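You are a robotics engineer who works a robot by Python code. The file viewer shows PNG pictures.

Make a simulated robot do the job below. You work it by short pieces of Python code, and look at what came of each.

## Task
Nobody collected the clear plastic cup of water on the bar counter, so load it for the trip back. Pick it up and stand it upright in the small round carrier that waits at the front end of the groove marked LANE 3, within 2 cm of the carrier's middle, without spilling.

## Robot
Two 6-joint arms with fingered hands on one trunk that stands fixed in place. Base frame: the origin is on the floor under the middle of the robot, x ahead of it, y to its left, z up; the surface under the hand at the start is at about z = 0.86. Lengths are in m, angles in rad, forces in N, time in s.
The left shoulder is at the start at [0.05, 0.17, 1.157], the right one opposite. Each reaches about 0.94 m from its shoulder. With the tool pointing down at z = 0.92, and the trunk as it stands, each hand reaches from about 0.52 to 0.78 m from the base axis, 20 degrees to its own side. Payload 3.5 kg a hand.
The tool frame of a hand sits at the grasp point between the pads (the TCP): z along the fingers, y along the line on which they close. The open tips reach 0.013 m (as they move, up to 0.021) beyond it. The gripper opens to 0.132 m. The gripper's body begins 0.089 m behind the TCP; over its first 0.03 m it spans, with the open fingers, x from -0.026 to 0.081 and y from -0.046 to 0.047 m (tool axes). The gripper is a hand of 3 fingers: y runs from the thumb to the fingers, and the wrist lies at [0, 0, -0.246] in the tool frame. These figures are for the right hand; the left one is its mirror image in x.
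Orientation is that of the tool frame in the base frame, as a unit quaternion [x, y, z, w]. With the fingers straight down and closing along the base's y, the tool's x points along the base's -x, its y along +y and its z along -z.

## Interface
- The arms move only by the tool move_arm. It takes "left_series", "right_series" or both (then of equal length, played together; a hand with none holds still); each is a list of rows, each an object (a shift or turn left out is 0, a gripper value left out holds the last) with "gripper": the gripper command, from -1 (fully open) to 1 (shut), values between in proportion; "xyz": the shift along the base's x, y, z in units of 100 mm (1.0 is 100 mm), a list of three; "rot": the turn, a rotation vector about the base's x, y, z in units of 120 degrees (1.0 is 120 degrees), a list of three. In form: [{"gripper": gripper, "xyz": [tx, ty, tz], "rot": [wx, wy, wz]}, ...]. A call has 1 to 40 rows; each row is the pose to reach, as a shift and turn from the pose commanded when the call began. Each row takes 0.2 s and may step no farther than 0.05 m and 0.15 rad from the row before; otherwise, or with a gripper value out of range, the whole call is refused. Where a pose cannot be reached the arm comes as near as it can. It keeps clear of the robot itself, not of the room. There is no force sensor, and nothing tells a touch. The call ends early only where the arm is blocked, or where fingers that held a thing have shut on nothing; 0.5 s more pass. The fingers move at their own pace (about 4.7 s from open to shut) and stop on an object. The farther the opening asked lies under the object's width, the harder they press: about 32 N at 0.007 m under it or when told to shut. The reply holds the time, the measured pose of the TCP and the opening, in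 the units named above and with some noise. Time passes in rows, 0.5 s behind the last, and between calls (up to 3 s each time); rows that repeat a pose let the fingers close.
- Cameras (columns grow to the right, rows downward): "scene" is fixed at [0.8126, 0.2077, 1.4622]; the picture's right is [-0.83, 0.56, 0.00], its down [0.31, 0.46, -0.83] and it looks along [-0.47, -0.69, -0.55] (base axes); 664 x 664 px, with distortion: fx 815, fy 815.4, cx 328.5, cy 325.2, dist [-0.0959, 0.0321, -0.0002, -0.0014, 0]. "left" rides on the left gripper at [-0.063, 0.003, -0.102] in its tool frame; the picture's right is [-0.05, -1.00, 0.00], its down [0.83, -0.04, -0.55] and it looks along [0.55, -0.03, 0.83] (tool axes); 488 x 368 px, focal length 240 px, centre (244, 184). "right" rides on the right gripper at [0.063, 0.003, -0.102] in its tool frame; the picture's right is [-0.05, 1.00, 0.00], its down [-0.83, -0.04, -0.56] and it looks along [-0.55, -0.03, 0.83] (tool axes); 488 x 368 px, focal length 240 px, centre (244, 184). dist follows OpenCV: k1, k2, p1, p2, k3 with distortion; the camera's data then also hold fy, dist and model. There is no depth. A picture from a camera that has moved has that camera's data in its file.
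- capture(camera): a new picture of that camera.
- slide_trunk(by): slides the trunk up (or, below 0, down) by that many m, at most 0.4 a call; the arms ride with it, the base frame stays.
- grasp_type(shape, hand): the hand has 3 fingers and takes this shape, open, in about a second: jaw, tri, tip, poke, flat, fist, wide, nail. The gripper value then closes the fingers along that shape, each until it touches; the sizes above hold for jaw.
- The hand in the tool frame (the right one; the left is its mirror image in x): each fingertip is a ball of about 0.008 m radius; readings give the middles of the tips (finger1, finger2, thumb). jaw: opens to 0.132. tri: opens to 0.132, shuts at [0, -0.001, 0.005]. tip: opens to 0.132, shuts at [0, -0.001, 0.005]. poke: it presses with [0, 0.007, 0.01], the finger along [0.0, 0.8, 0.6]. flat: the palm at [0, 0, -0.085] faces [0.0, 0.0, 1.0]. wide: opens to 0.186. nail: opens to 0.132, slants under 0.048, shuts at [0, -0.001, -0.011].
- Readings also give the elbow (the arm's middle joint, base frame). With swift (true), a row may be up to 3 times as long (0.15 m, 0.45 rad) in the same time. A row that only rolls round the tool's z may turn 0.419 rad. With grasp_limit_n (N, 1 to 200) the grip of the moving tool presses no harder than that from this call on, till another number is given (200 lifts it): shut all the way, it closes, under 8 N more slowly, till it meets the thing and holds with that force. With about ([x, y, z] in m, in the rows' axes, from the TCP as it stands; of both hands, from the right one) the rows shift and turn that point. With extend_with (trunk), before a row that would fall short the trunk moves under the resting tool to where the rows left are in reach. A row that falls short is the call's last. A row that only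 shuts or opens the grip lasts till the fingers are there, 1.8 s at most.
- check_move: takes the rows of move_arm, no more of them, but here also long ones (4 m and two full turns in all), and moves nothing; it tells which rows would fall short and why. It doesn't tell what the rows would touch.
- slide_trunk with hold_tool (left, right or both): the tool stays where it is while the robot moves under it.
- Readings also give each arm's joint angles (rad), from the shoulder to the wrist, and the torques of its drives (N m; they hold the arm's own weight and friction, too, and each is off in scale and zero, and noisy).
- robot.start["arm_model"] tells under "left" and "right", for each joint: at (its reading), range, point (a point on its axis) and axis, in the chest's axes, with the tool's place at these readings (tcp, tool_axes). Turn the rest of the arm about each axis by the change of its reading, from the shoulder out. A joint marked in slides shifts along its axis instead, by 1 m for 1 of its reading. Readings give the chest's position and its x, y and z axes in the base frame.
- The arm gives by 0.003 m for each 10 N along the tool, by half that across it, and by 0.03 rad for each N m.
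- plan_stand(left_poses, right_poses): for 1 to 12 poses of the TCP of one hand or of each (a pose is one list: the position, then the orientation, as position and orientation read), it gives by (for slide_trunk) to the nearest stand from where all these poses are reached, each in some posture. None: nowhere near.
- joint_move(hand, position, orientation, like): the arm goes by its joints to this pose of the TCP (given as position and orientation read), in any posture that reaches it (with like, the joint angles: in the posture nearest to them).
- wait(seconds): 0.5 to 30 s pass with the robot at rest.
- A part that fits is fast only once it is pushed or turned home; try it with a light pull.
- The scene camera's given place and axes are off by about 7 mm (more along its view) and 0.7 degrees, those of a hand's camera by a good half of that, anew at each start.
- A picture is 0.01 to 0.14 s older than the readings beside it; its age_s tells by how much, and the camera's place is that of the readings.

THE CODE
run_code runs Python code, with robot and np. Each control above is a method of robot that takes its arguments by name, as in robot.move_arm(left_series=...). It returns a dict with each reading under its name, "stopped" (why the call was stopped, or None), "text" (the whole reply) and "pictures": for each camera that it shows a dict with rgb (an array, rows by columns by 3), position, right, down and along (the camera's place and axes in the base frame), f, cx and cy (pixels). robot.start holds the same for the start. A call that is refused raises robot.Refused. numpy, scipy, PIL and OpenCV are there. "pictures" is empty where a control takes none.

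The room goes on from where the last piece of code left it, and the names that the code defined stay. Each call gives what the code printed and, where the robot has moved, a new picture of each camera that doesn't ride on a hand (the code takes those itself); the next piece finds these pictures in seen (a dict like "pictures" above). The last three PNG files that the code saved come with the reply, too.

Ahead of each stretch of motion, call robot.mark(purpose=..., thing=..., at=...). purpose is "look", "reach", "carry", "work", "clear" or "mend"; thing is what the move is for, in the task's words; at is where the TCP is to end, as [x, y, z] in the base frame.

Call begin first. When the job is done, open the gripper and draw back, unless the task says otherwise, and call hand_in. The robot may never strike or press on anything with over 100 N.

Request:
begin()

```text
The code runs in /workdir/runs/start0.
time_s: 0.0
left_position: [0.52, -0.0033, 1.0988]
left_orientation: [0.0, 1.0, -0.001, 0.0]
left_finger_gap: 0.1318
left_shape: jaw
left_fingertips: [[-0.0122, 0.0746, 0.0051], [0.0114, 0.0742, 0.0055], [-0.0006, -0.0754, 0.004]]
left_joint angles: [-0.353, 1.932, 0.0, 0.115, 0.0, -1.932, 1.923]
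left_joint torques: [0.36, 11.82, -0.04, 8.43, -0.07, -0.01, 0.02]
left_elbow: [0.4308, 0.029, 1.3105]
right_position: [0.2192, -0.6832, 1.0175]
right_orientation: [0.0, 1.0, 0.0, 0.0]
right_finger_gap: 0.1319
right_shape: jaw
right_fingertips: [[0.0123, 0.0738, 0.0049], [-0.0121, 0.0745, 0.0051], [0.0, -0.0749, 0.0042]]
right_joint angles: [1.25, 1.768, 0.0, 0.131, 0.0, -1.768, -2.82]
right_joint torques: [-0.86, 12.98, -0.24, 4.56, -0.04, 0.1, 0.02]
right_elbow: [0.1895, -0.589, 1.2428]
trunk travel left (down, up): [-0.642, 0.068]
chest position: [0.0008, -0.0002, 1.1564]
chest axes: [[1.0, 0.0002, 0.0002], [-0.0002, 1.0, 0.0008], [-0.0002, -0.0008, 1.0]]
at 0 s; pictures: scene
```

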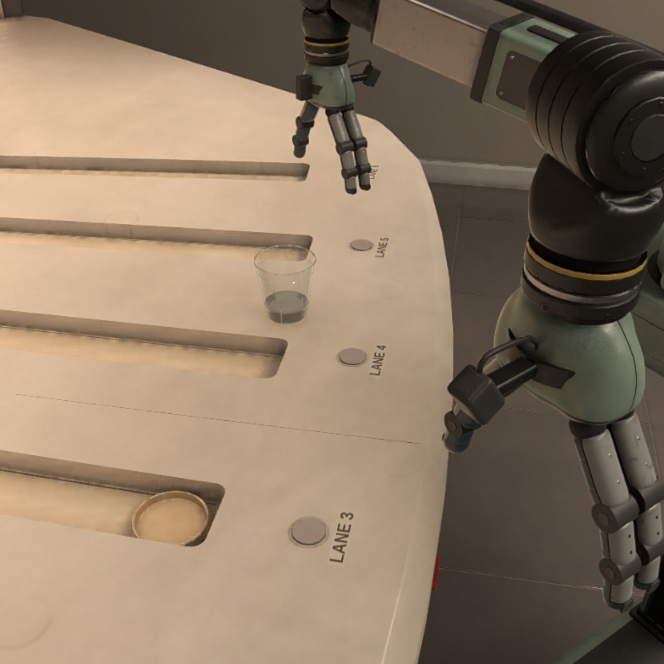

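```python
import cv2, json
from PIL import Image
print(robot.start.keys())
print(robot.start['arm_model'])
P={}
for c in ['scene','left','right']:
    r=robot.capture(camera=c)
    p=r['pictures'][c]; P[c]=p
    print(c,{k:v for k,v in p.items() if k!='rgb'})
Image.fromarray(P['scene']['rgb']).resize((1328,1328),Image.LANCZOS).save('s.png')
Image.fromarray(P['left']['rgb']).resize((976,736),Image.LANCZOS).save('l.png')
Image.fromarray(P['right']['rgb']).resize((976,736),Image.LANCZOS).save('r.png')
```

```text
dict_keys(['stopped', 'text', 'time_s', 'left_position', 'left_orientation', 'left_finger_gap', 'left_shape', 'left_fingertips', 'left_joint angles', 'left_joint torques', 'left_elbow', 'right_position', 'right_orientation', 'right_finger_gap', 'right_shape', 'right_fingertips', 'right_joint angles', 'right_joint torques', 'right_elbow', 'trunk travel left (down, up)', 'chest position', 'chest axes', 'pictures', 'arm_model'])
{'left': {'at': [-0.35238, 1.93278, 0.00017, 0.11484, 0.0, -1.9326, 1.92335], 'range': [[-1.8675, 1.8675], [0.66323, 2.40855], [0.0, 0.0], [0.0, 0.27925], [-2.86234, 2.86234], [-2.00713, 2.00713], [-3.00197, 3.00197]], 'point': [[0.0502, 0.1708, -0.1294], [0.0503, 0.1709, 0.0006], [0.3136, 0.0742, 0.1068], [0.4321, 0.0307, 0.1546], [0.4321, 0.0307, 0.1546], [0.5198, -0.0016, 0.19], [0.5198, -0.0016, 0.125]], 'axis': [[0.0002, 0.0008, 1.0], [-0.3451, -0.9386, 0.0008], [0.0, 0.0, 0.0], [0.8778, -0.3225, 0.3541], [-0.8778, 0.3225, -0.3541], [-0.3451, -0.9386, 0.0008], [0.0002, 0.0008, 1.0]], 'slides': [False, False, False, True, False, False, False], 'tcp': [0.5198, -0.0018, -0.0564], 'tool_axes': [[-1.0, -0.0002, 0.0002], [-0.0002, 1.0, -0.0008], [-0.0002, -0.0008, -1.0]]}, 'right': {'at': [1.25, 1.76872, 0.0, 0.13003, 0.0, -1.76872, -2.82063],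 'range': [[-1.8675, 1.8675], [0.66323, 2.40855], [0.0, 0.0], [0.0, 0.27925], [-2.86234, 2.86234], [-2.00713, 2.00713], [-3.00197, 3.00197]], 'point': [[0.0502, -0.1692, -0.1292], [0.0503, -0.1691, 0.0008], [0.143, -0.4482, 0.06], [0.1894, -0.5878, 0.0896], [0.1894, -0.5878, 0.0896], [0.2203, -0.6808, 0.1094], [0.2203, -0.6809, 0.0444]], 'axis': [[-0.0002, -0.0008, -1.0], [-0.949, -0.3153, 0.0005], [0.0, 0.0, 0.0], [0.3092, -0.9303, 0.1973], [0.3092, -0.9303, 0.1973], [-0.949, -0.3153, 0.0005], [-0.0002, -0.0009, -1.0]], 'slides': [False, False, False, True, False, False, False], 'tcp': [0.2203, -0.681, -0.137], 'tool_axes': [[-1.0, 0.0003, 0.0002], [0.0003, 1.0, -0.0009], [-0.0002, -0.0009, -1.0]]}}
scene {'position': array([0.8126, 0.2077, 1.4622]), 'right': array([-0.8288,  0.5596,  0.    ]), 'down': array([ 0.3102,  0.4595, -0.8323]), 'along': array([-0.4657, -0.6898, -0.5544]), 'f': 815.0, 'cx': 328.5, 'cy': 325.2, 'fy': 815.4, 'dist': array([-0.0959,  0.0321, -0.0002, -0.0014,  0.    ]), 'model': 'radial', 'age_s': 0.078}
left {'position': array([5.8090e-01, 8.0000e-04, 1.2041e+00]), 'right': array([ 0.0522, -0.9986,  0.0015]), 'down': array([-0.8312, -0.0427,  0.5544]), 'along': array([-0.5536, -0.0302, -0.8322]), 'f': 240.2, 'cx': 244.0, 'cy': 184.0, 'age_s': 0.088}
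right {'position': array([ 0.1562, -0.6781,  1.1191]), 'right': array([0.0528, 0.9986, 0.001 ]), 'down': array([ 0.8306, -0.0445,  0.5552]), 'along': array([ 0.5545, -0.0285, -0.8317]), 'f': 240.2, 'cx': 244.0, 'cy': 184.0, 'age_s': 0.072}
at 0 s; pictures: s.png, l.png, r.png
```

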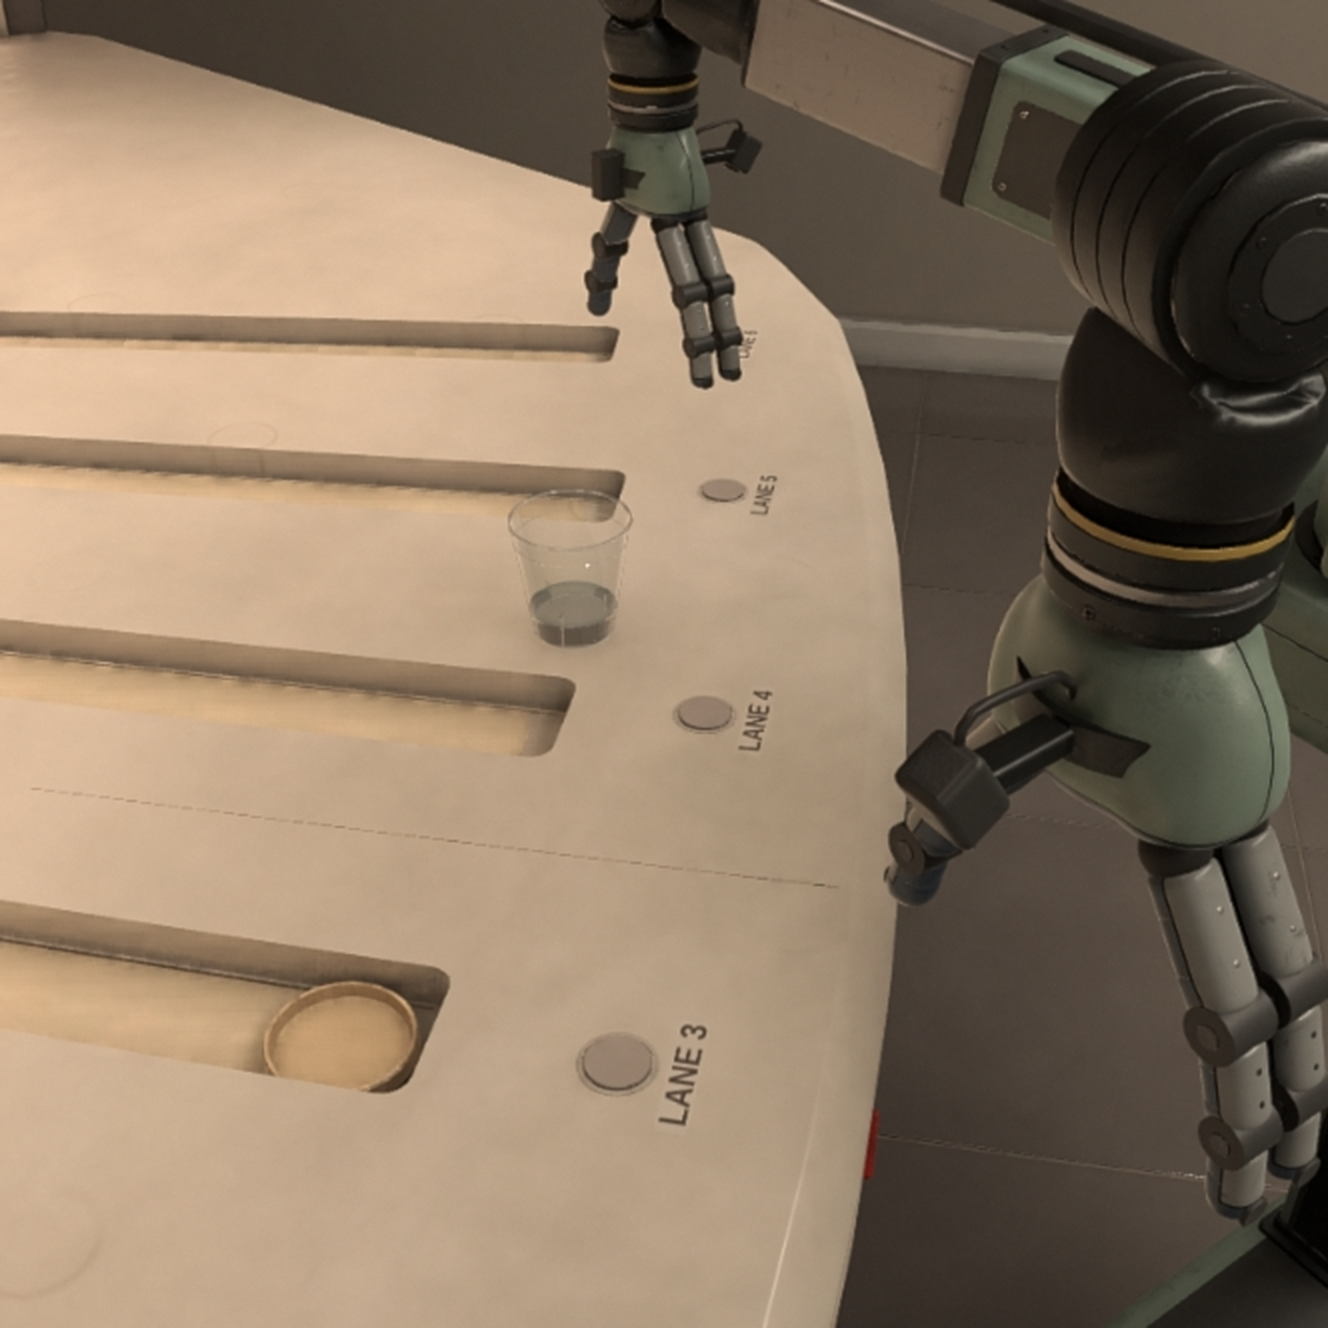

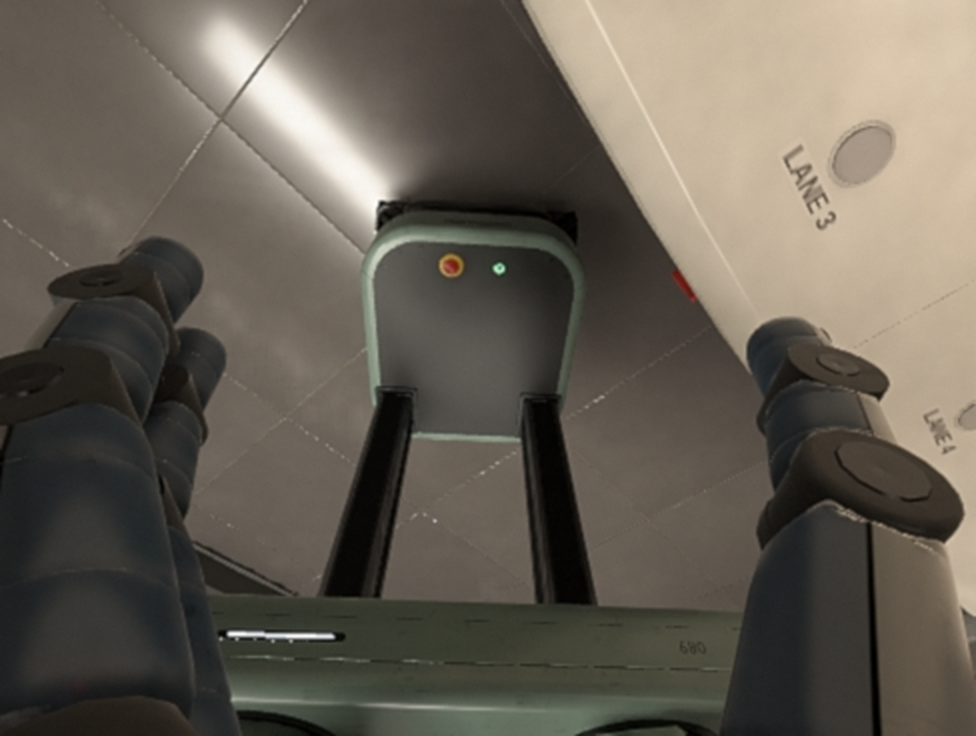

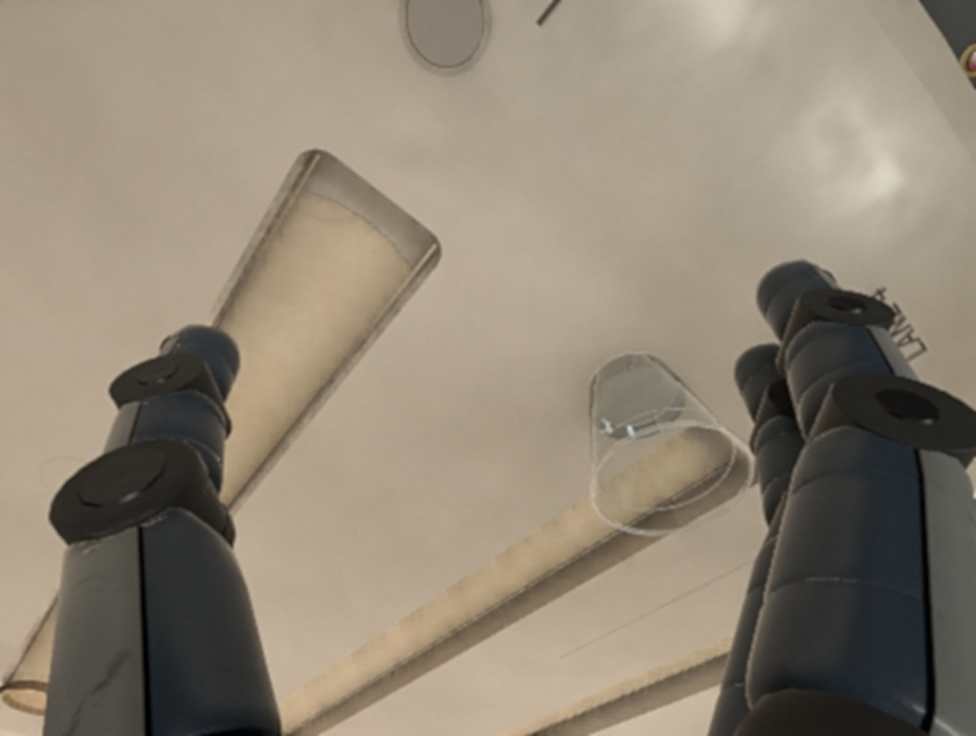

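```python
def crop(p,x0,y0,x1,y1,s,name,grid=10):
    im=p['rgb'][y0:y1,x0:x1]
    im=cv2.resize(im,None,fx=s,fy=s,interpolation=cv2.INTER_CUBIC)
    im=im.astype(float); lo,hi=np.percentile(im,0.3),np.percentile(im,99.9)
    im=np.clip((im-lo)/(hi-lo)*255,0,255).astype(np.uint8).copy()
    for x in range((x0//grid+1)*grid,x1,grid):
        X=int((x-x0+0.5)*s); cv2.line(im,(X,0),(X,8),(255,0,0),1); cv2.putText(im,str(x),(X-12,20),0,0.35,(0,0,255),1)
    for y in range((y0//grid+1)*grid,y1,grid):
        Y=int((y-y0+0.5)*s); cv2.line(im,(0,Y),(8,Y),(255,0,0),1); cv2.putText(im,str(y),(10,Y+4),0,0.35,(0,0,255),1)
    Image.fromarray(im).save(name); return im
def avg(c,n=8):
    ps=[robot.capture(camera=c)['pictures'][c] for _ in range(n)]
    p=dict(ps[-1]); p['rgb']=np.mean([q['rgb'].astype(float) for q in ps],0).round().astype(np.uint8)
    for k in ['position','right','down','along']: p[k]=np.mean([q[k] for q in ps],0)
    return p
P0={c:avg(c) for c in ['scene','left','right']}
crop(P0['scene'],235,230,335,335,10,'a.png')
crop(P0['scene'],115,470,245,560,8,'b.png')
crop(P0['right'],280,165,390,280,9,'c.png')
def ray(p,u,v):
    if 'dist' in p:
        K=np.array([[p['f'],0,p['cx']],[0,p['fy'],p['cy']],[0,0,1]])
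        x,y=cv2.undistortPoints(np.array([[[u,v]]],float),K,np.array(p['dist']))[0,0]
    else: x,y=(u-p['cx'])/p['f'],(v-p['cy'])/p['f']
    d=x*np.array(p['right'])+y*np.array(p['down'])+np.array(p['along'])
    return np.array(p['position']),d/np.linalg.norm(d)
def onz(p,u,v,z):
    o,d=ray(p,u,v); return o+d*(z-o[2])/d[2]
def proj(p,X):
    X=np.atleast_2d(X)-p['position']
    c=np.stack([X@p['right'],X@p['down'],X@p['along']],1)
    x,y=c[:,0]/c[:,2],c[:,1]/c[:,2]
    if 'dist' in p:
        k1,k2,p1,p2,k3=p['dist']; r2=x*x+y*y; s=1+k1*r2+k2*r2**2+k3*r2**3
        x,y=x*s+2*p1*x*y+p2*(r2+2*x*x), y*s+p1*(r2+2*y*y)+2*p2*x*y
    return np.stack([p['f']*x+p['cx'],p.get('fy',p['f'])*y+p['cy']],1)
def tri(*rs):
    A=sum(np.eye(3)-np.outer(d,d) for o,d in rs); b=sum((np.eye(3)-np.outer(d,d))@o for o,d in rs)
    X=np.linalg.solve(A,b); return X,[np.linalg.norm(np.cross(X-o,d)) for o,d in rs]
S,L,R=P0['scene'],P0['left'],P0['right']
print('btn3',tri(ray(S,308,531),ray(L,431,76.5)))
print('btn5',tri(ray(S,361,245),ray(R,223,11)))
print('cup rim',tri(ray(S,285,260),ray(R,336,239)))
print('cup base',tri(ray(S,286,312),ray(R,317,196)))
print(onz(S,170,518,0.85))
```

```text
btn3 (array([ 0.54010308, -0.22859706,  0.8917172 ]), [np.float64(0.0009270148200531718), np.float64(0.0009270148200532792)])
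btn5 (array([ 0.14482055, -0.69432554,  0.86496422]), [np.float64(0.0017573567064501263), np.float64(0.001757356706450168)])
cup rim (array([ 0.34160926, -0.59333789,  0.94688227]), [np.float64(0.0015261181233618855), np.float64(0.001526118123361718)])
cup base (array([ 0.34464334, -0.59183728,  0.86872292]), [np.float64(0.002387723737069733), np.float64(0.0023877237370699654)])
[ 0.62615317 -0.35328966  0.85      ]
at 0 s; pictures: a.png, b.png, c.png
```

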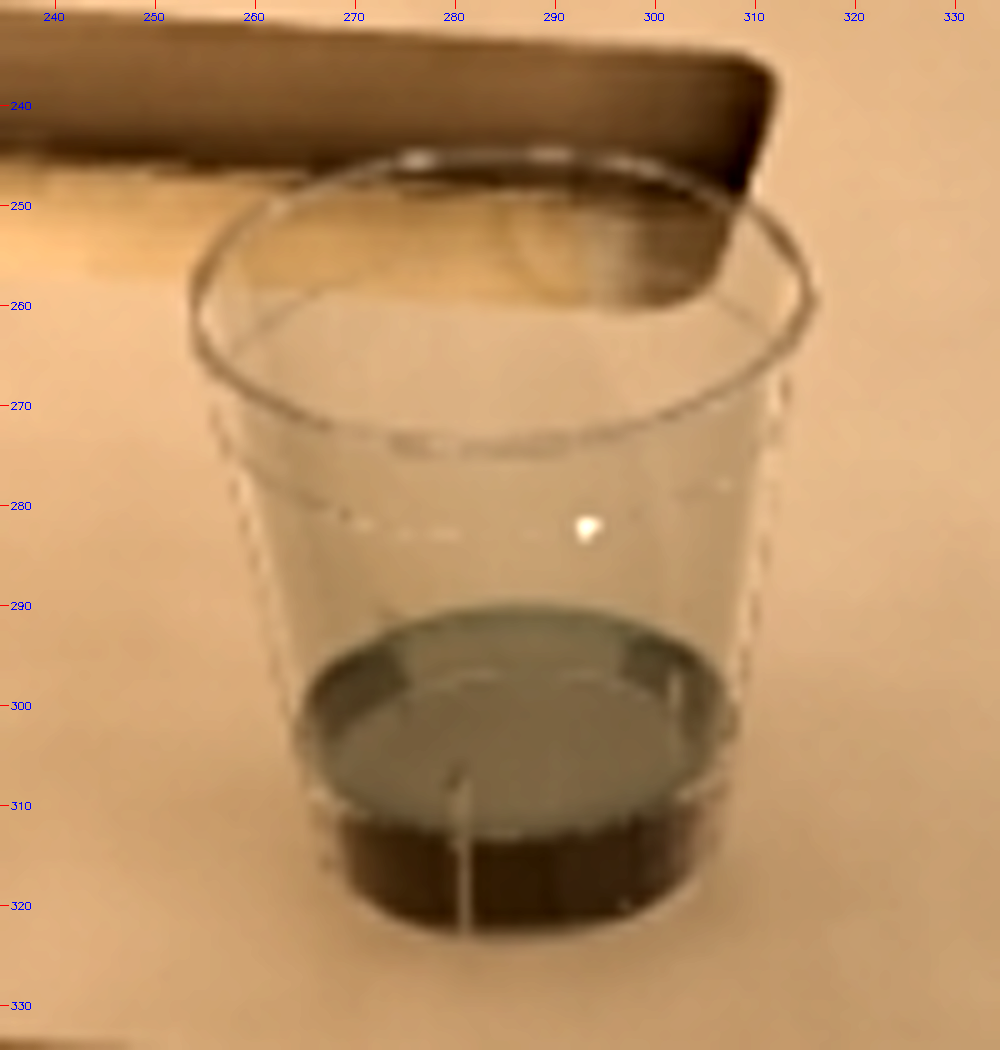

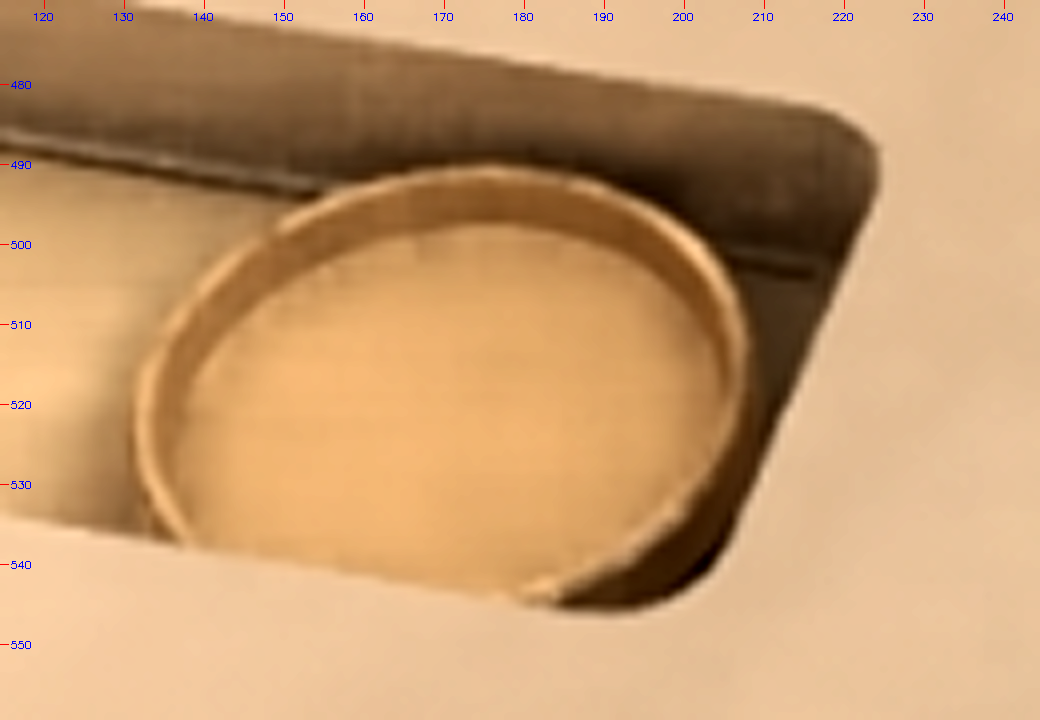

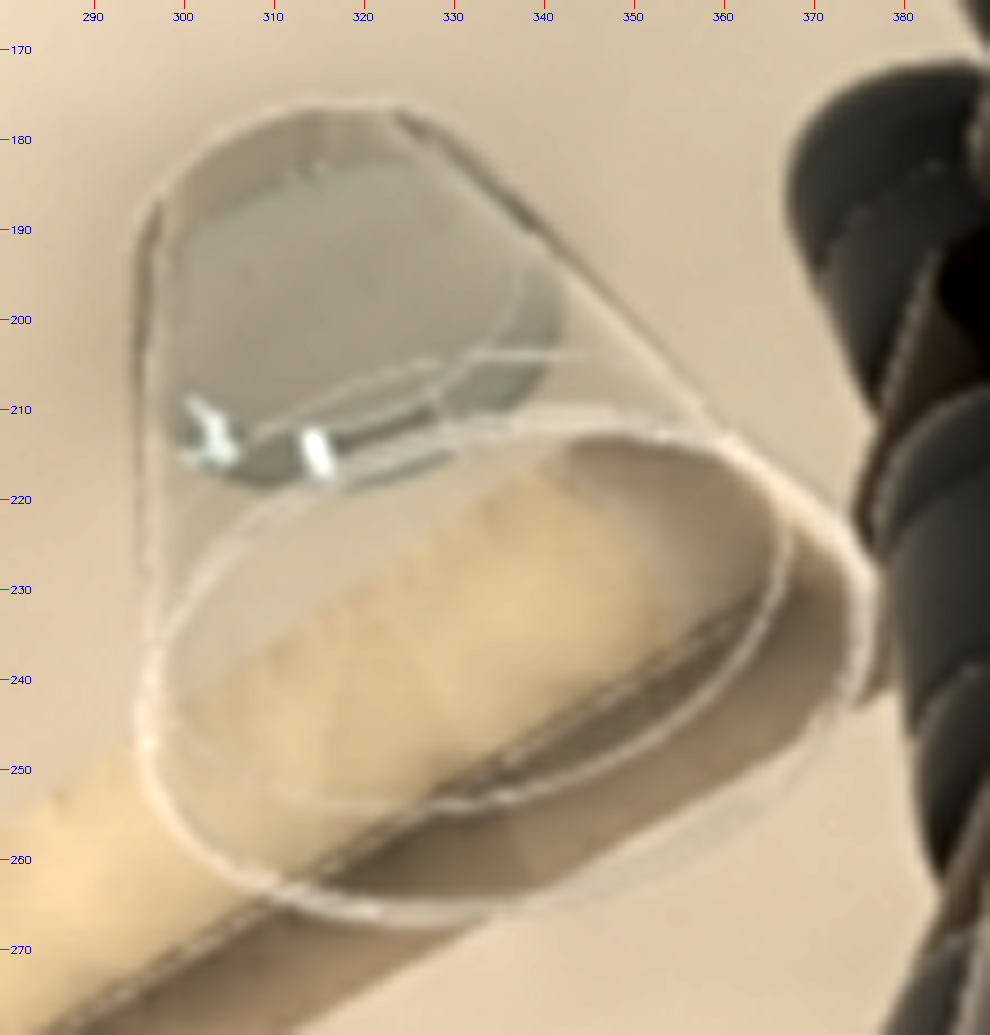

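```python
crop(S,280,110,410,275,7,'a.png')
crop(R,0,0,260,160,5,'b.png')
crop(L,370,40,488,240,6,'c.png')
```

```text
at 0 s; pictures: a.png, b.png, c.png
```

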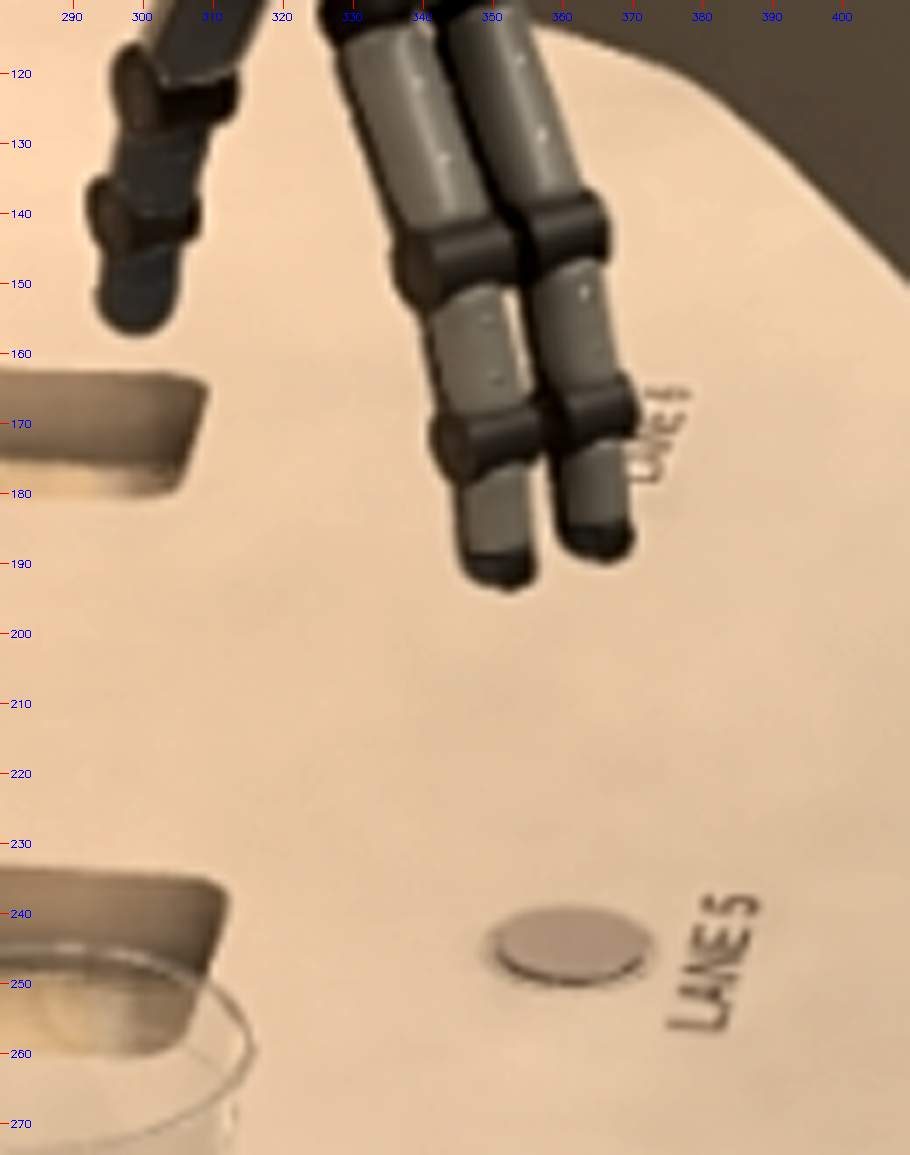

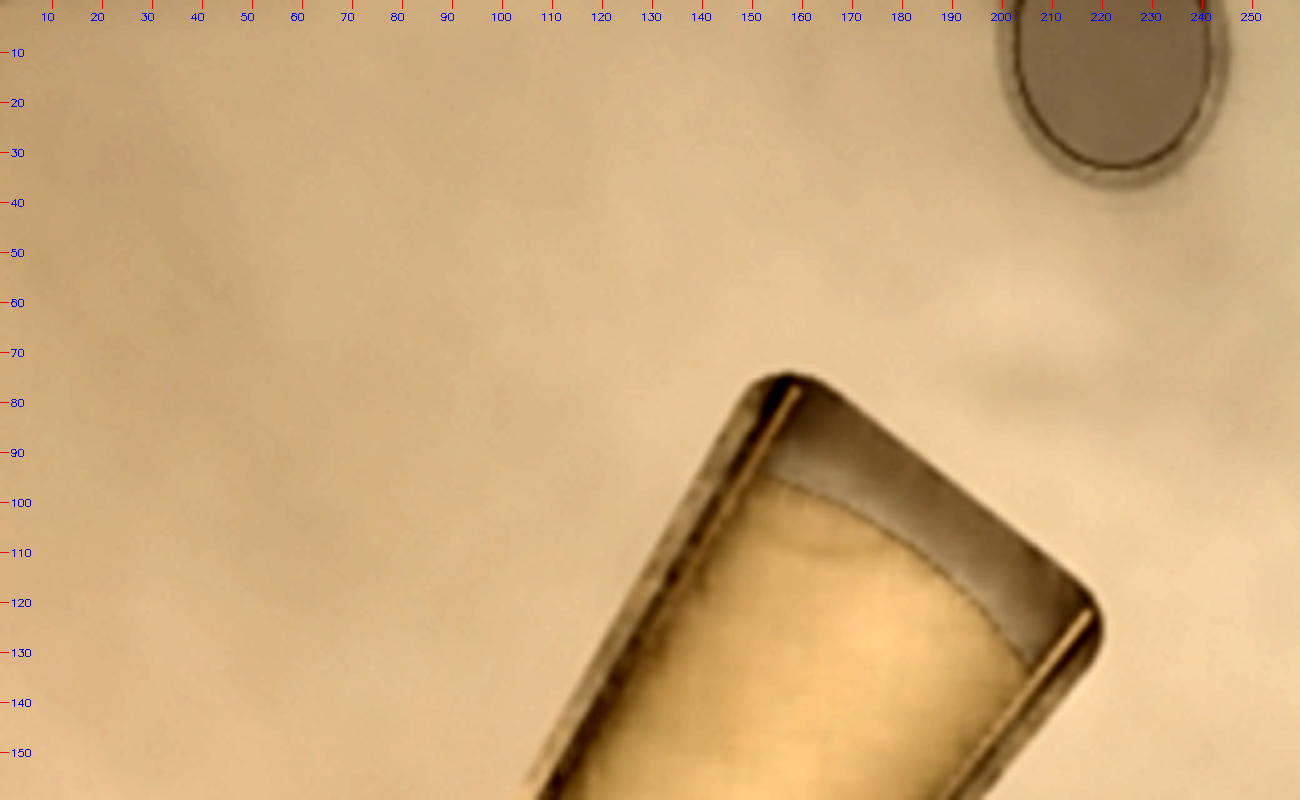

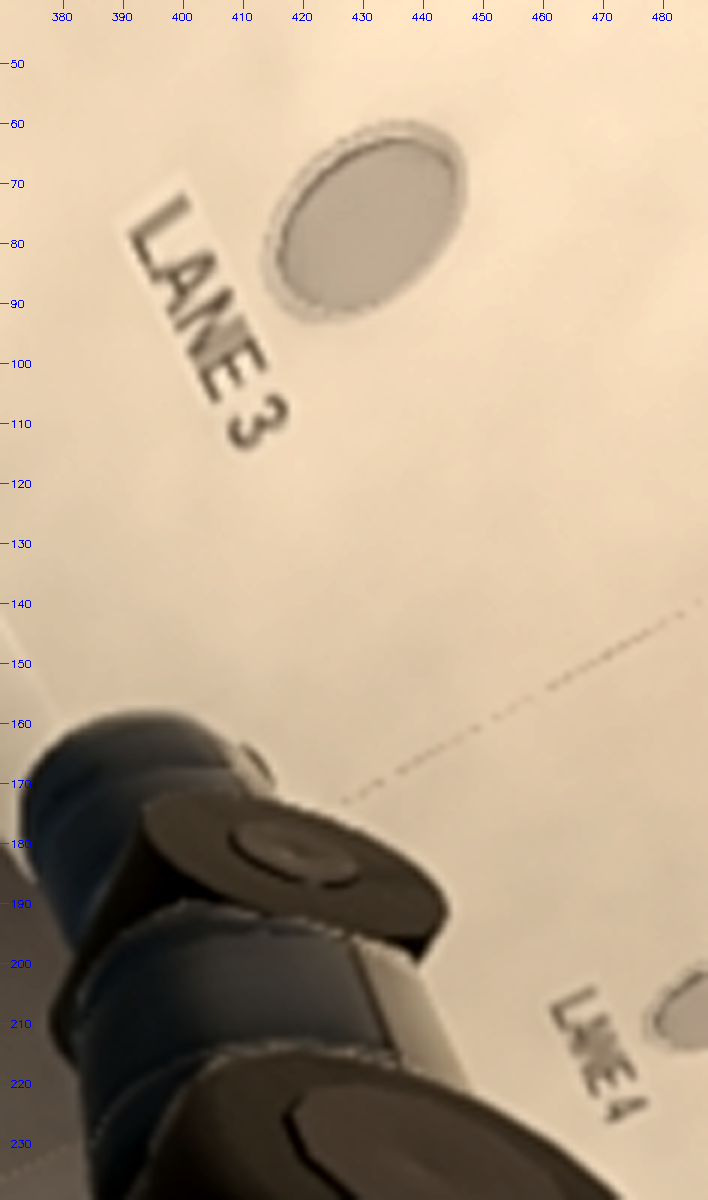

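```python
crop(S,250,325,480,600,4,'a.png')
crop(R,250,120,488,368,5,'b.png')
crop(R,0,150,250,368,5,'c.png')
```

```text
at 0 s; pictures: a.png, b.png, c.png
```

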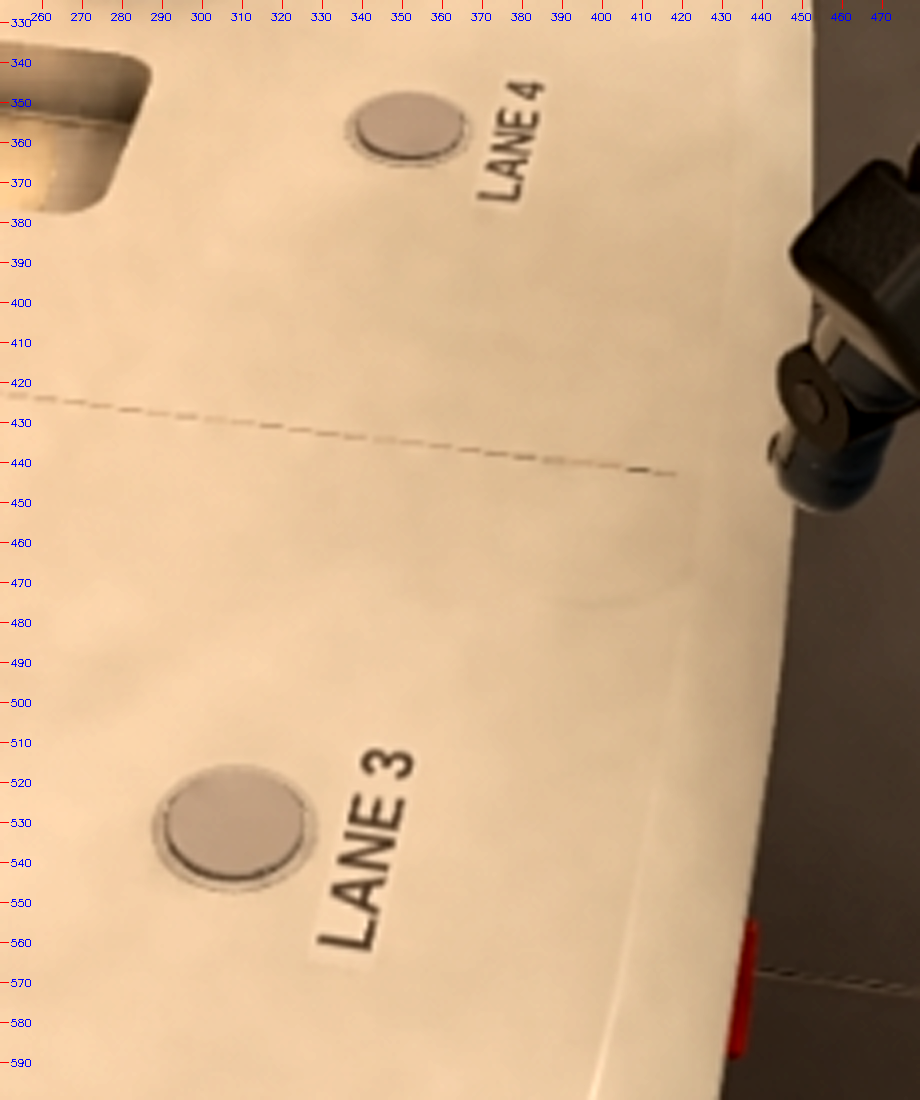

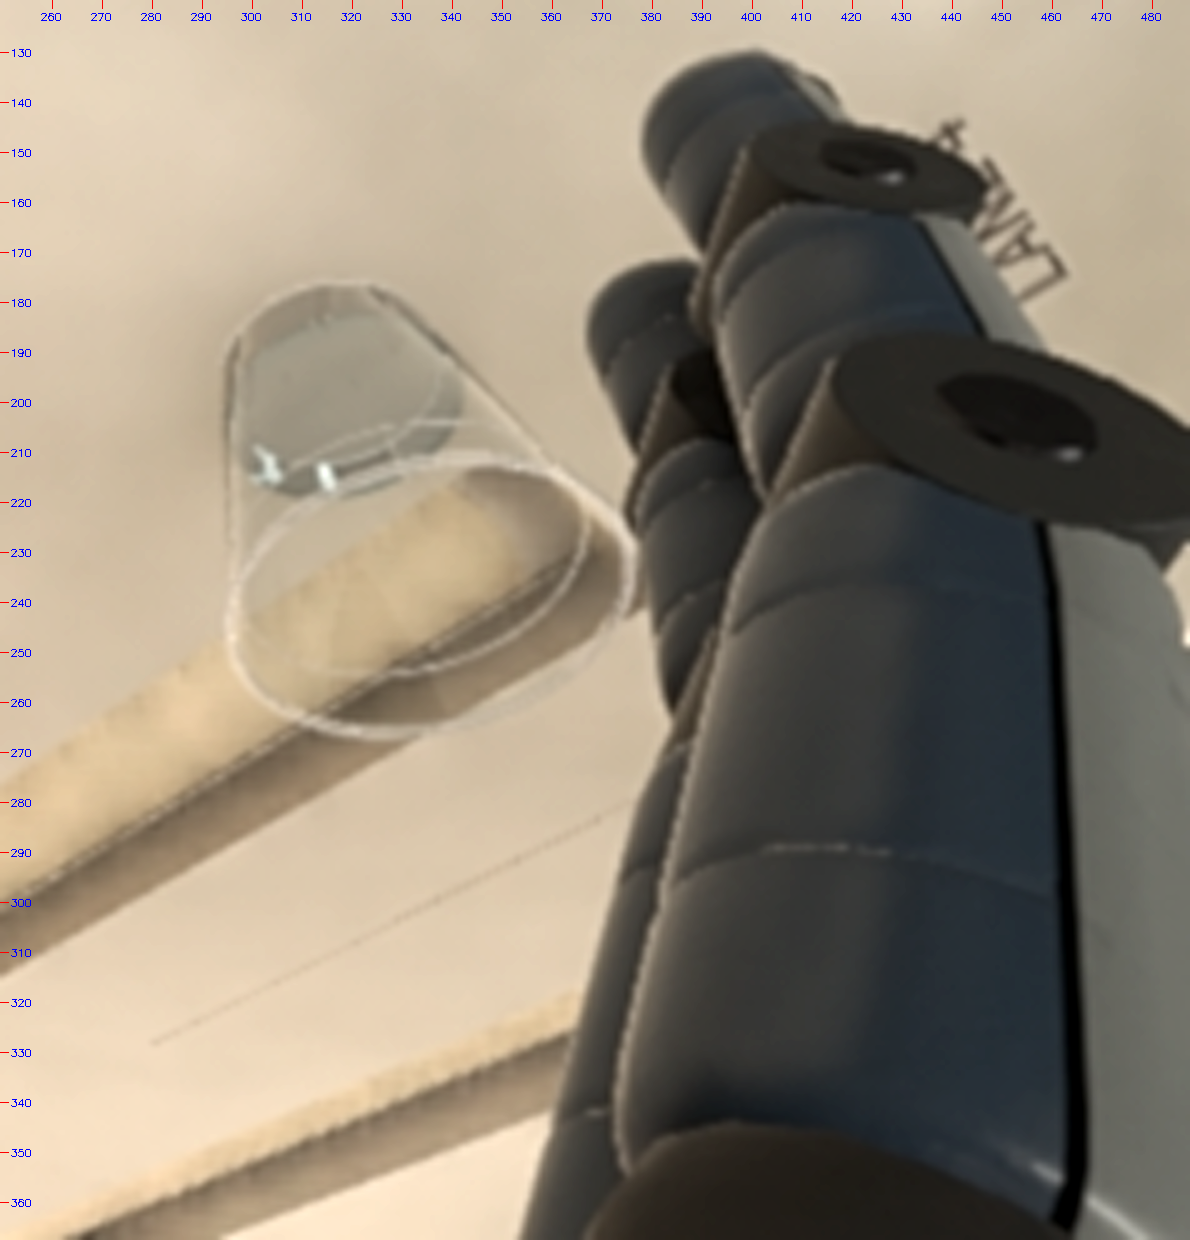

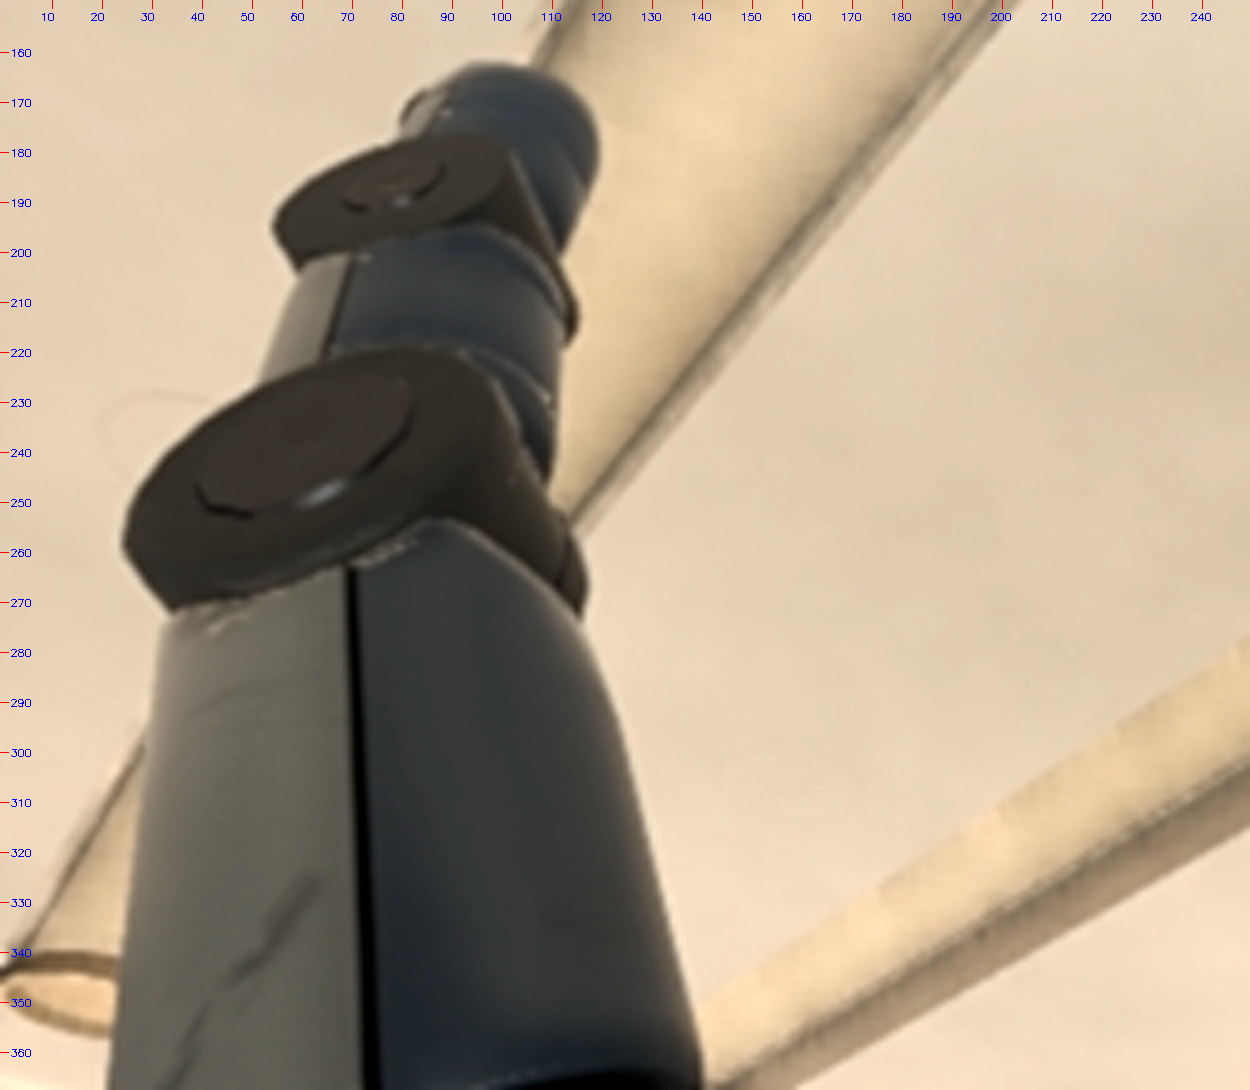

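```python
from scipy.optimize import least_squares
from scipy.spatial.transform import Rotation as Rot
def adj(p,d):
    q=dict(p); M=np.stack([p['right'],p['down'],p['along']],1)
    U,_,Vt=np.linalg.svd(M); M=U@Vt
    q['position']=p['position']+M@d[:3]
    M2=M@Rot.from_rotvec(d[3:6]).as_matrix()
    q['right'],q['down'],q['along']=M2.T
    return q
def tips(st,h):
    return np.array(st[h+'_position'])+Rot.from_quat(st[h+'_orientation']).apply(st[h+'_fingertips'])
st0=robot.start
print(proj(S,tips(st0,'right')),proj(S,tips(st0,'left')),proj(R,tips(st0,'right')),proj(L,tips(st0,'left')))
plane=[dict(S=(379,374.8),R=(463,174),L=(462,207)),dict(S=(369,374),R=(453.5,179),L=(469,204.5)),
 dict(S=(341.5,561.5),L=(391.5,78)),dict(S=(329.3,559.5),L=(400.3,72.5)),dict(S=(308.2,531.5),L=(430.3,76.3)),
 dict(S=(15.5,394),R=(280,328.3)),dict(S=(375.2,256),R=(269.3,12)),
 dict(S=(311,235.7),R=(156,74.3)),dict(S=(305,258.8),R=(220.3,125))]
def cv(pts,x0,y0,s): return np.array(pts,float)/s+[x0-0.5,y0-0.5]
rimS=cv([(194,305),(225,238),(280,200),(415,160),(545,153),(680,178),(770,225),(810,295),(770,365),(680,412),(580,443),(490,451),(400,443),(300,415),(220,362)],235,230,10)
rimR=cv([(148,730),(170,630),(260,520),(400,455),(570,420),(730,445),(830,530),(866,610),(845,700),(760,810),(600,892),(430,915),(290,890),(180,820)],280,165,9)
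baseS=cv([(325,865),(370,910),(440,932),(520,938),(600,930),(670,900),(712,855)],235,230,10)
baseR=cv([(140,230),(190,160),(270,115),(360,100),(430,120),(520,270),(490,345),(430,398)],280,165,9)
def circ_res(p,pts,c,r):
    t=np.linspace(0,2*np.pi,361); C=np.stack([c[0]+r*np.cos(t),c[1]+r*np.sin(t),np.full_like(t,c[2])],1)
    uv=proj(p,C); a=uv[:-1]; b=uv[1:]; m=(a+b)/2; out=[]
    for q in pts:
        i=np.argmin(((m-q)**2).sum(1)); e=b[i]-a[i]; e/=np.linalg.norm(e); out.append(e[0]*(q-a[i])[1]-e[1]*(q-a[i])[0])
    return np.array(out)
def f(x,show=False):
    C=dict(S=adj(S,x[0:6]),R=adj(R,x[6:12]),L=adj(L,x[12:18])); z=x[18]
    r=[x[0:3]/[.005,.005,.009],x[3:6]/.008,x[6:9]/.003,x[9:12]/.005,x[12:15]/.003,x[15:18]/.005,[(z-0.86)/0.01]]
    cx,cy,h,rt,rb=x[19:24]
    for i,d in enumerate(plane):
        X=[x[24+2*i],x[25+2*i],z]
        for k,uv in d.items(): r.append((proj(C[k],X)[0]-uv)/0.8)
    r+= [circ_res(C['S'],rimS,[cx,cy,z+h],rt)/.7,circ_res(C['R'],rimR,[cx,cy,z+h],rt)/.7,circ_res(C['S'],baseS,[cx,cy,z],rb)/1.2,circ_res(C['R'],baseR,[cx,cy,z],rb)/1.2]
    r.append((proj(C['S'],tips(st0,'right'))-[(364.7,184.3),(350.7,188.2),(299,151.8)]).ravel()/1.2)
    r.append((proj(C['S'],tips(st0,'left')[2])-[(456,440)]).ravel()/3)
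    if show:
        for q in r: print(np.round(q,1))
    return np.concatenate(r)
x0=np.r_[np.zeros(18),0.86,0.343,-0.593,0.08,0.04,0.027,np.ravel([onz(S,*d['S'],0.86)[:2] for d in plane])]
sol=least_squares(f,x0,x_scale=0.01,loss='soft_l1'); x=sol.x; f(x,True)
sd=np.sqrt(np.diag(np.linalg.inv(sol.jac.T@sol.jac)))
print(np.round(x[:24],4)); print(np.round(sd[:24],4))
S1=adj(S,x[:6]); zt=x[18]
carS=cv([(143,415),(165,335),(230,262),(320,205),(410,180),(500,172),(600,190),(690,245),(738,340),(722,440),(670,520),(600,568),(545,590),(185,540),(155,485)],115,470,8)
for zz in [zt,zt-0.01,zt-0.02]:
    s=least_squares(lambda y:circ_res(S1,carS,[y[0],y[1],zz],y[2]),[0.626,-0.353,0.035]); print(zz,s.x,s.cost)
for uv in cv([(150,5),(800,103),(880,170),(735,530),(600,612),(0,515)],115,470,8): print(onz(S1,*uv,zt))
```

```text
[[361.67470236 184.7711603 ]
 [347.16908272 189.25148464]
 [295.30730794 151.93451838]] [[617.38937046 616.54204393]
 [644.50411609 595.7936139 ]
 [451.84641272 451.28591288]] [[393.00963823 141.97219933]
 [380.85634636 184.09338076]
 [ 96.91991238 178.52798244]] [[ 93.7108844  135.02900553]
 [107.64943483 175.87254611]
 [388.33787617 170.72825176]]
[-1.   0.8 -2. ]
[-0.  -0.   0.4]
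[ 0.1  0.1 -0.4]
[-0.6  0.3 -0.3]
[ 0.2 -0.3  0.6]
[ 0.2  0.1 -0.9]
[0.3]
[-0.1 -0.3]
[0.3 0.1]
[ 0.1 -0.1]
[ 0.9 -1.1]
[0.1 0.6]
[ 0.1 -0.8]
[-0.2  0.3]
[0.1 0.5]
[0.1 0. ]
[ 0.1 -0.1]
[-0.2 -0.1]
[-0.3  0. ]
[-0.  -0.8]
[0.7 1.2]
[ 0.3 -0.7]
[0.  0.2]
[ 0.7 -0.4]
[-0.1  0.4]
[-2.5  0.4]
[ 0.2 -0.9]
[-0.1  0.3  0.3 -0.1 -0.2 -0.4 -0.3  0.4  0.1 -0.6  0.1  0.2 -0.1 -0.4
 -0.6]
[-0.3  0.1  1.  -0.2  0.4  0.5 -1.2  0.  -0.1  0.8  0.5 -0.1 -0.4  0.2]
[-0.1 -0.2 -0.5 -0.6 -0.4 -0.4 -0.4]
[-0.1 -0.1 -0.1 -0.  -0.4  1.6  2.7  3.1]
[ 0.  -0.3 -0.2  0.2 -0.   0.1]
[0.  0.3]
[-5.200e-03  3.800e-03 -1.820e-02 -2.000e-04 -3.000e-04  3.500e-03
  4.000e-04  2.000e-04 -1.100e-03 -2.900e-03  1.600e-03 -1.400e-03
  7.000e-04 -8.000e-04  1.700e-03  1.100e-03  5.000e-04 -4.500e-03
  8.626e-01  3.482e-01 -5.929e-01  8.440e-02  4.030e-02  2.760e-02]
[0.0032 0.0031 0.0059 0.0032 0.0031 0.0038 0.0025 0.0021 0.0016 0.0042
 0.0043 0.0038 0.0024 0.0024 0.0028 0.0043 0.0038 0.0051 0.0022 0.0016
 0.0023 0.0009 0.0003 0.0007]
0.8626246182613106 [ 0.64251633 -0.33778486  0.03726799] 0.5054598621067441
0.8526246182613106 [ 0.63948169 -0.34696662  0.03788249] 0.5054598621067016
0.8426246182613106 [ 0.63644705 -0.35614838  0.03849699] 0.5054598621067894
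[ 0.64581344 -0.4221773   0.86262462]
[ 0.58208533 -0.35739637  0.86262462]
[ 0.57917754 -0.34075597  0.86262462]
[ 0.62285999 -0.29659998  0.86262462]
[ 0.64235209 -0.29405499  0.86262462]
[ 0.6969554  -0.34871959  0.86262462]
at 0 s; pictures: none, as the robot has not moved
```

```python
R1=adj(R,x[6:12])
Rt=Rot.from_quat(st0['right_orientation']); pt=np.array(st0['right_position'])
def tool_onx(p,u,v,xx,Rt,pt):
    o,d=ray(p,u,v); o=Rt.inv().apply(o-pt); d=Rt.inv().apply(d); return o+d*(xx-o[0])/d[0]
for n,uv,xx in [('f dist',(423.5,152.5),0.023),('f mid',(455,205),0.024),('t dist',(78,187),0.012),('t mid',(63,242),0.013)]:
    print(n,np.round(tool_onx(R1,*uv,xx,Rt,pt),4))
for n,uv,xx in [('f dist',(344,173.5),-0.023),('f mid',(338.5,148.5),-0.024),('f base',(328,112),-0.024),('t dist',(295,140.5),-0.012),('t mid',(298.5,122),-0.013)]:
    print(n,np.round(tool_onx(S1,*uv,xx,Rt,pt),4))
def row(dp,rv=(0,0,0),g=None):
    r={'xyz':[float(a) for a in np.array(dp)*10],'rot':[float(a) for a in np.array(rv)/np.radians(120)]}
    if g is not None: r['gripper']=float(g)
    return r
for yaw0,yaw1 in [(0,0),(0,45),(20,45),(45,45),(60,60)]:
    rows=[row(np.array(p)-pt,(0,0,np.radians(a))) for p,a in [((0.348,-0.593,1.0),yaw0),((0.348,-0.593,0.935),yaw0),((0.348,-0.593,0.98),yaw0),((0.638,-0.352,0.98),yaw1),((0.638,-0.352,0.91),yaw1)]]
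    print(yaw0,yaw1,robot.check_move(right_series=rows)['text'])
```

```text
f dist [ 0.023   0.0658 -0.0277]
f mid [ 0.024   0.0551 -0.0571]
t dist [ 0.012  -0.0638 -0.023 ]
t mid [ 0.013  -0.0499 -0.0538]
f dist [-0.023   0.0745 -0.0192]
f mid [-0.024   0.0629 -0.0509]
f base [-0.024   0.0384 -0.0939]
t dist [-0.012  -0.0658 -0.0191]
t mid [-0.013  -0.0533 -0.0511]
0 0 every row is in reach
right fingertips at the last pose, as now bent (base frame): [[0.627, -0.277, 0.906], [0.651, -0.277, 0.906], [0.639, -0.426, 0.907]]
0 45 every row is in reach
right fingertips at the last pose, as now bent (base frame): [[0.578, -0.307, 0.906], [0.595, -0.29, 0.906], [0.692, -0.404, 0.907]]
20 45 every row is in reach
right fingertips at the last pose, as now bent (base frame): [[0.578, -0.307, 0.906], [0.595, -0.29, 0.906], [0.692, -0.404, 0.907]]
45 45 right hand would fall short: row 1, 2, 3, 4 (row 1: joint 6 at its end (1 is at the shoulder); short by 0.093 m and 0.471 rad; another posture of the arm reaches the last pose; with extend_with the robot looks for a place from which the rows are in reach)
right fingertips at the last pose, as now bent (base frame): [[0.578, -0.307, 0.906], [0.595, -0.29, 0.906], [0.692, -0.404, 0.907]]
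60 60 right hand would fall short: row 1, 2, 3, 4 (row 1: joint 6 at its end (1 is at the shoulder); short by 0.112 m and 0.768 rad; another posture of the arm reaches the last pose; with extend_with the robot looks for a place from which the rows are in reach)
right fingertips at the last pose, as now bent (base frame): [[0.569, -0.324, 0.906], [0.581, -0.303, 0.906], [0.704, -0.388, 0.907]]
at 0 s; pictures: scene
```

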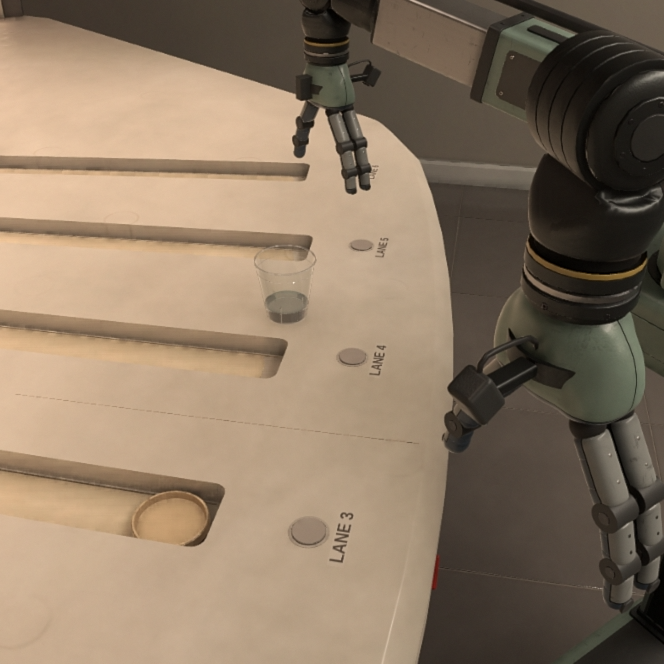

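```python
def mj(t): return 10*t**3-15*t**4+6*t**5
def sm(t): return 0.5-0.5*np.cos(np.pi*t)
def show(r):
    for k in ['stopped','time_s','right_position','right_orientation','right_finger_gap','right_fingertips','right_joint angles','right_joint torques','chest position']: print(k,r.get(k))
cmd=pt.copy()
tgt=np.array([0.348,-0.593,0.990])
robot.mark(purpose='reach',thing='clear plastic cup of water',at=[0.348,-0.593,0.941])
n=8; d=tgt-cmd
rows=[]
for i in range(1,n+1):
    s=sm(i/n); rows.append(row([d[0]*s,d[1]*s,d[2]*s*s],g=-1+0.3*i/n))
r1=robot.move_arm(right_series=rows); cmd=tgt.copy(); show(r1)
R2=avg('right'); S2=avg('scene')
print(robot.capture(camera='right').keys())
def overlay(p,circles):
    q=dict(p); q['circles']=circles; return q
def crop2(p,pc,circles,x0,y0,x1,y1,s,name):
    im=crop(p,x0,y0,x1,y1,s,name,grid=20 if s<4 else 10)
    for c,r in circles:
        t=np.linspace(0,2*np.pi,48,endpoint=False); C=np.stack([c[0]+r*np.cos(t),c[1]+r*np.sin(t),np.full_like(t,c[2])],1)
        for u,v in proj(pc,C): cv2.circle(im,(int((u-x0+.5)*s),int((v-y0+.5)*s)),1,(255,0,0),-1)
    Image.fromarray(im).save(name)
cupc=[((x[19],x[20],zt+x[21]),x[22]),((x[19],x[20],zt),x[23])]
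crop2(R2,adj(R2,x[6:12]),cupc,90,0,400,240,4,'a.png')
crop2(S2,S1,cupc,220,150,360,340,6,'b.png')
```

```text
stopped None
time_s 2.8
right_position [0.3485, -0.5925, 0.9902]
right_orientation [0.0, 1.0, 0.001, 0.0]
right_finger_gap 0.1136
right_fingertips [[0.012, 0.0643, 0.0056], [-0.0122, 0.064, 0.0067], [0.0001, -0.0651, 0.004]]
right_joint angles [0.955, 1.726, 0.0, 0.103, 0.0, -1.726, -2.525]
right_joint torques [-0.77, 12.69, -0.04, 3.5, -0.07, -0.02, -0.03]
chest position [0.001, -0.0001, 1.1564]
dict_keys(['stopped', 'text', 'taken', 'pictures'])
at 3 s; pictures: scene, a.png, b.png
```

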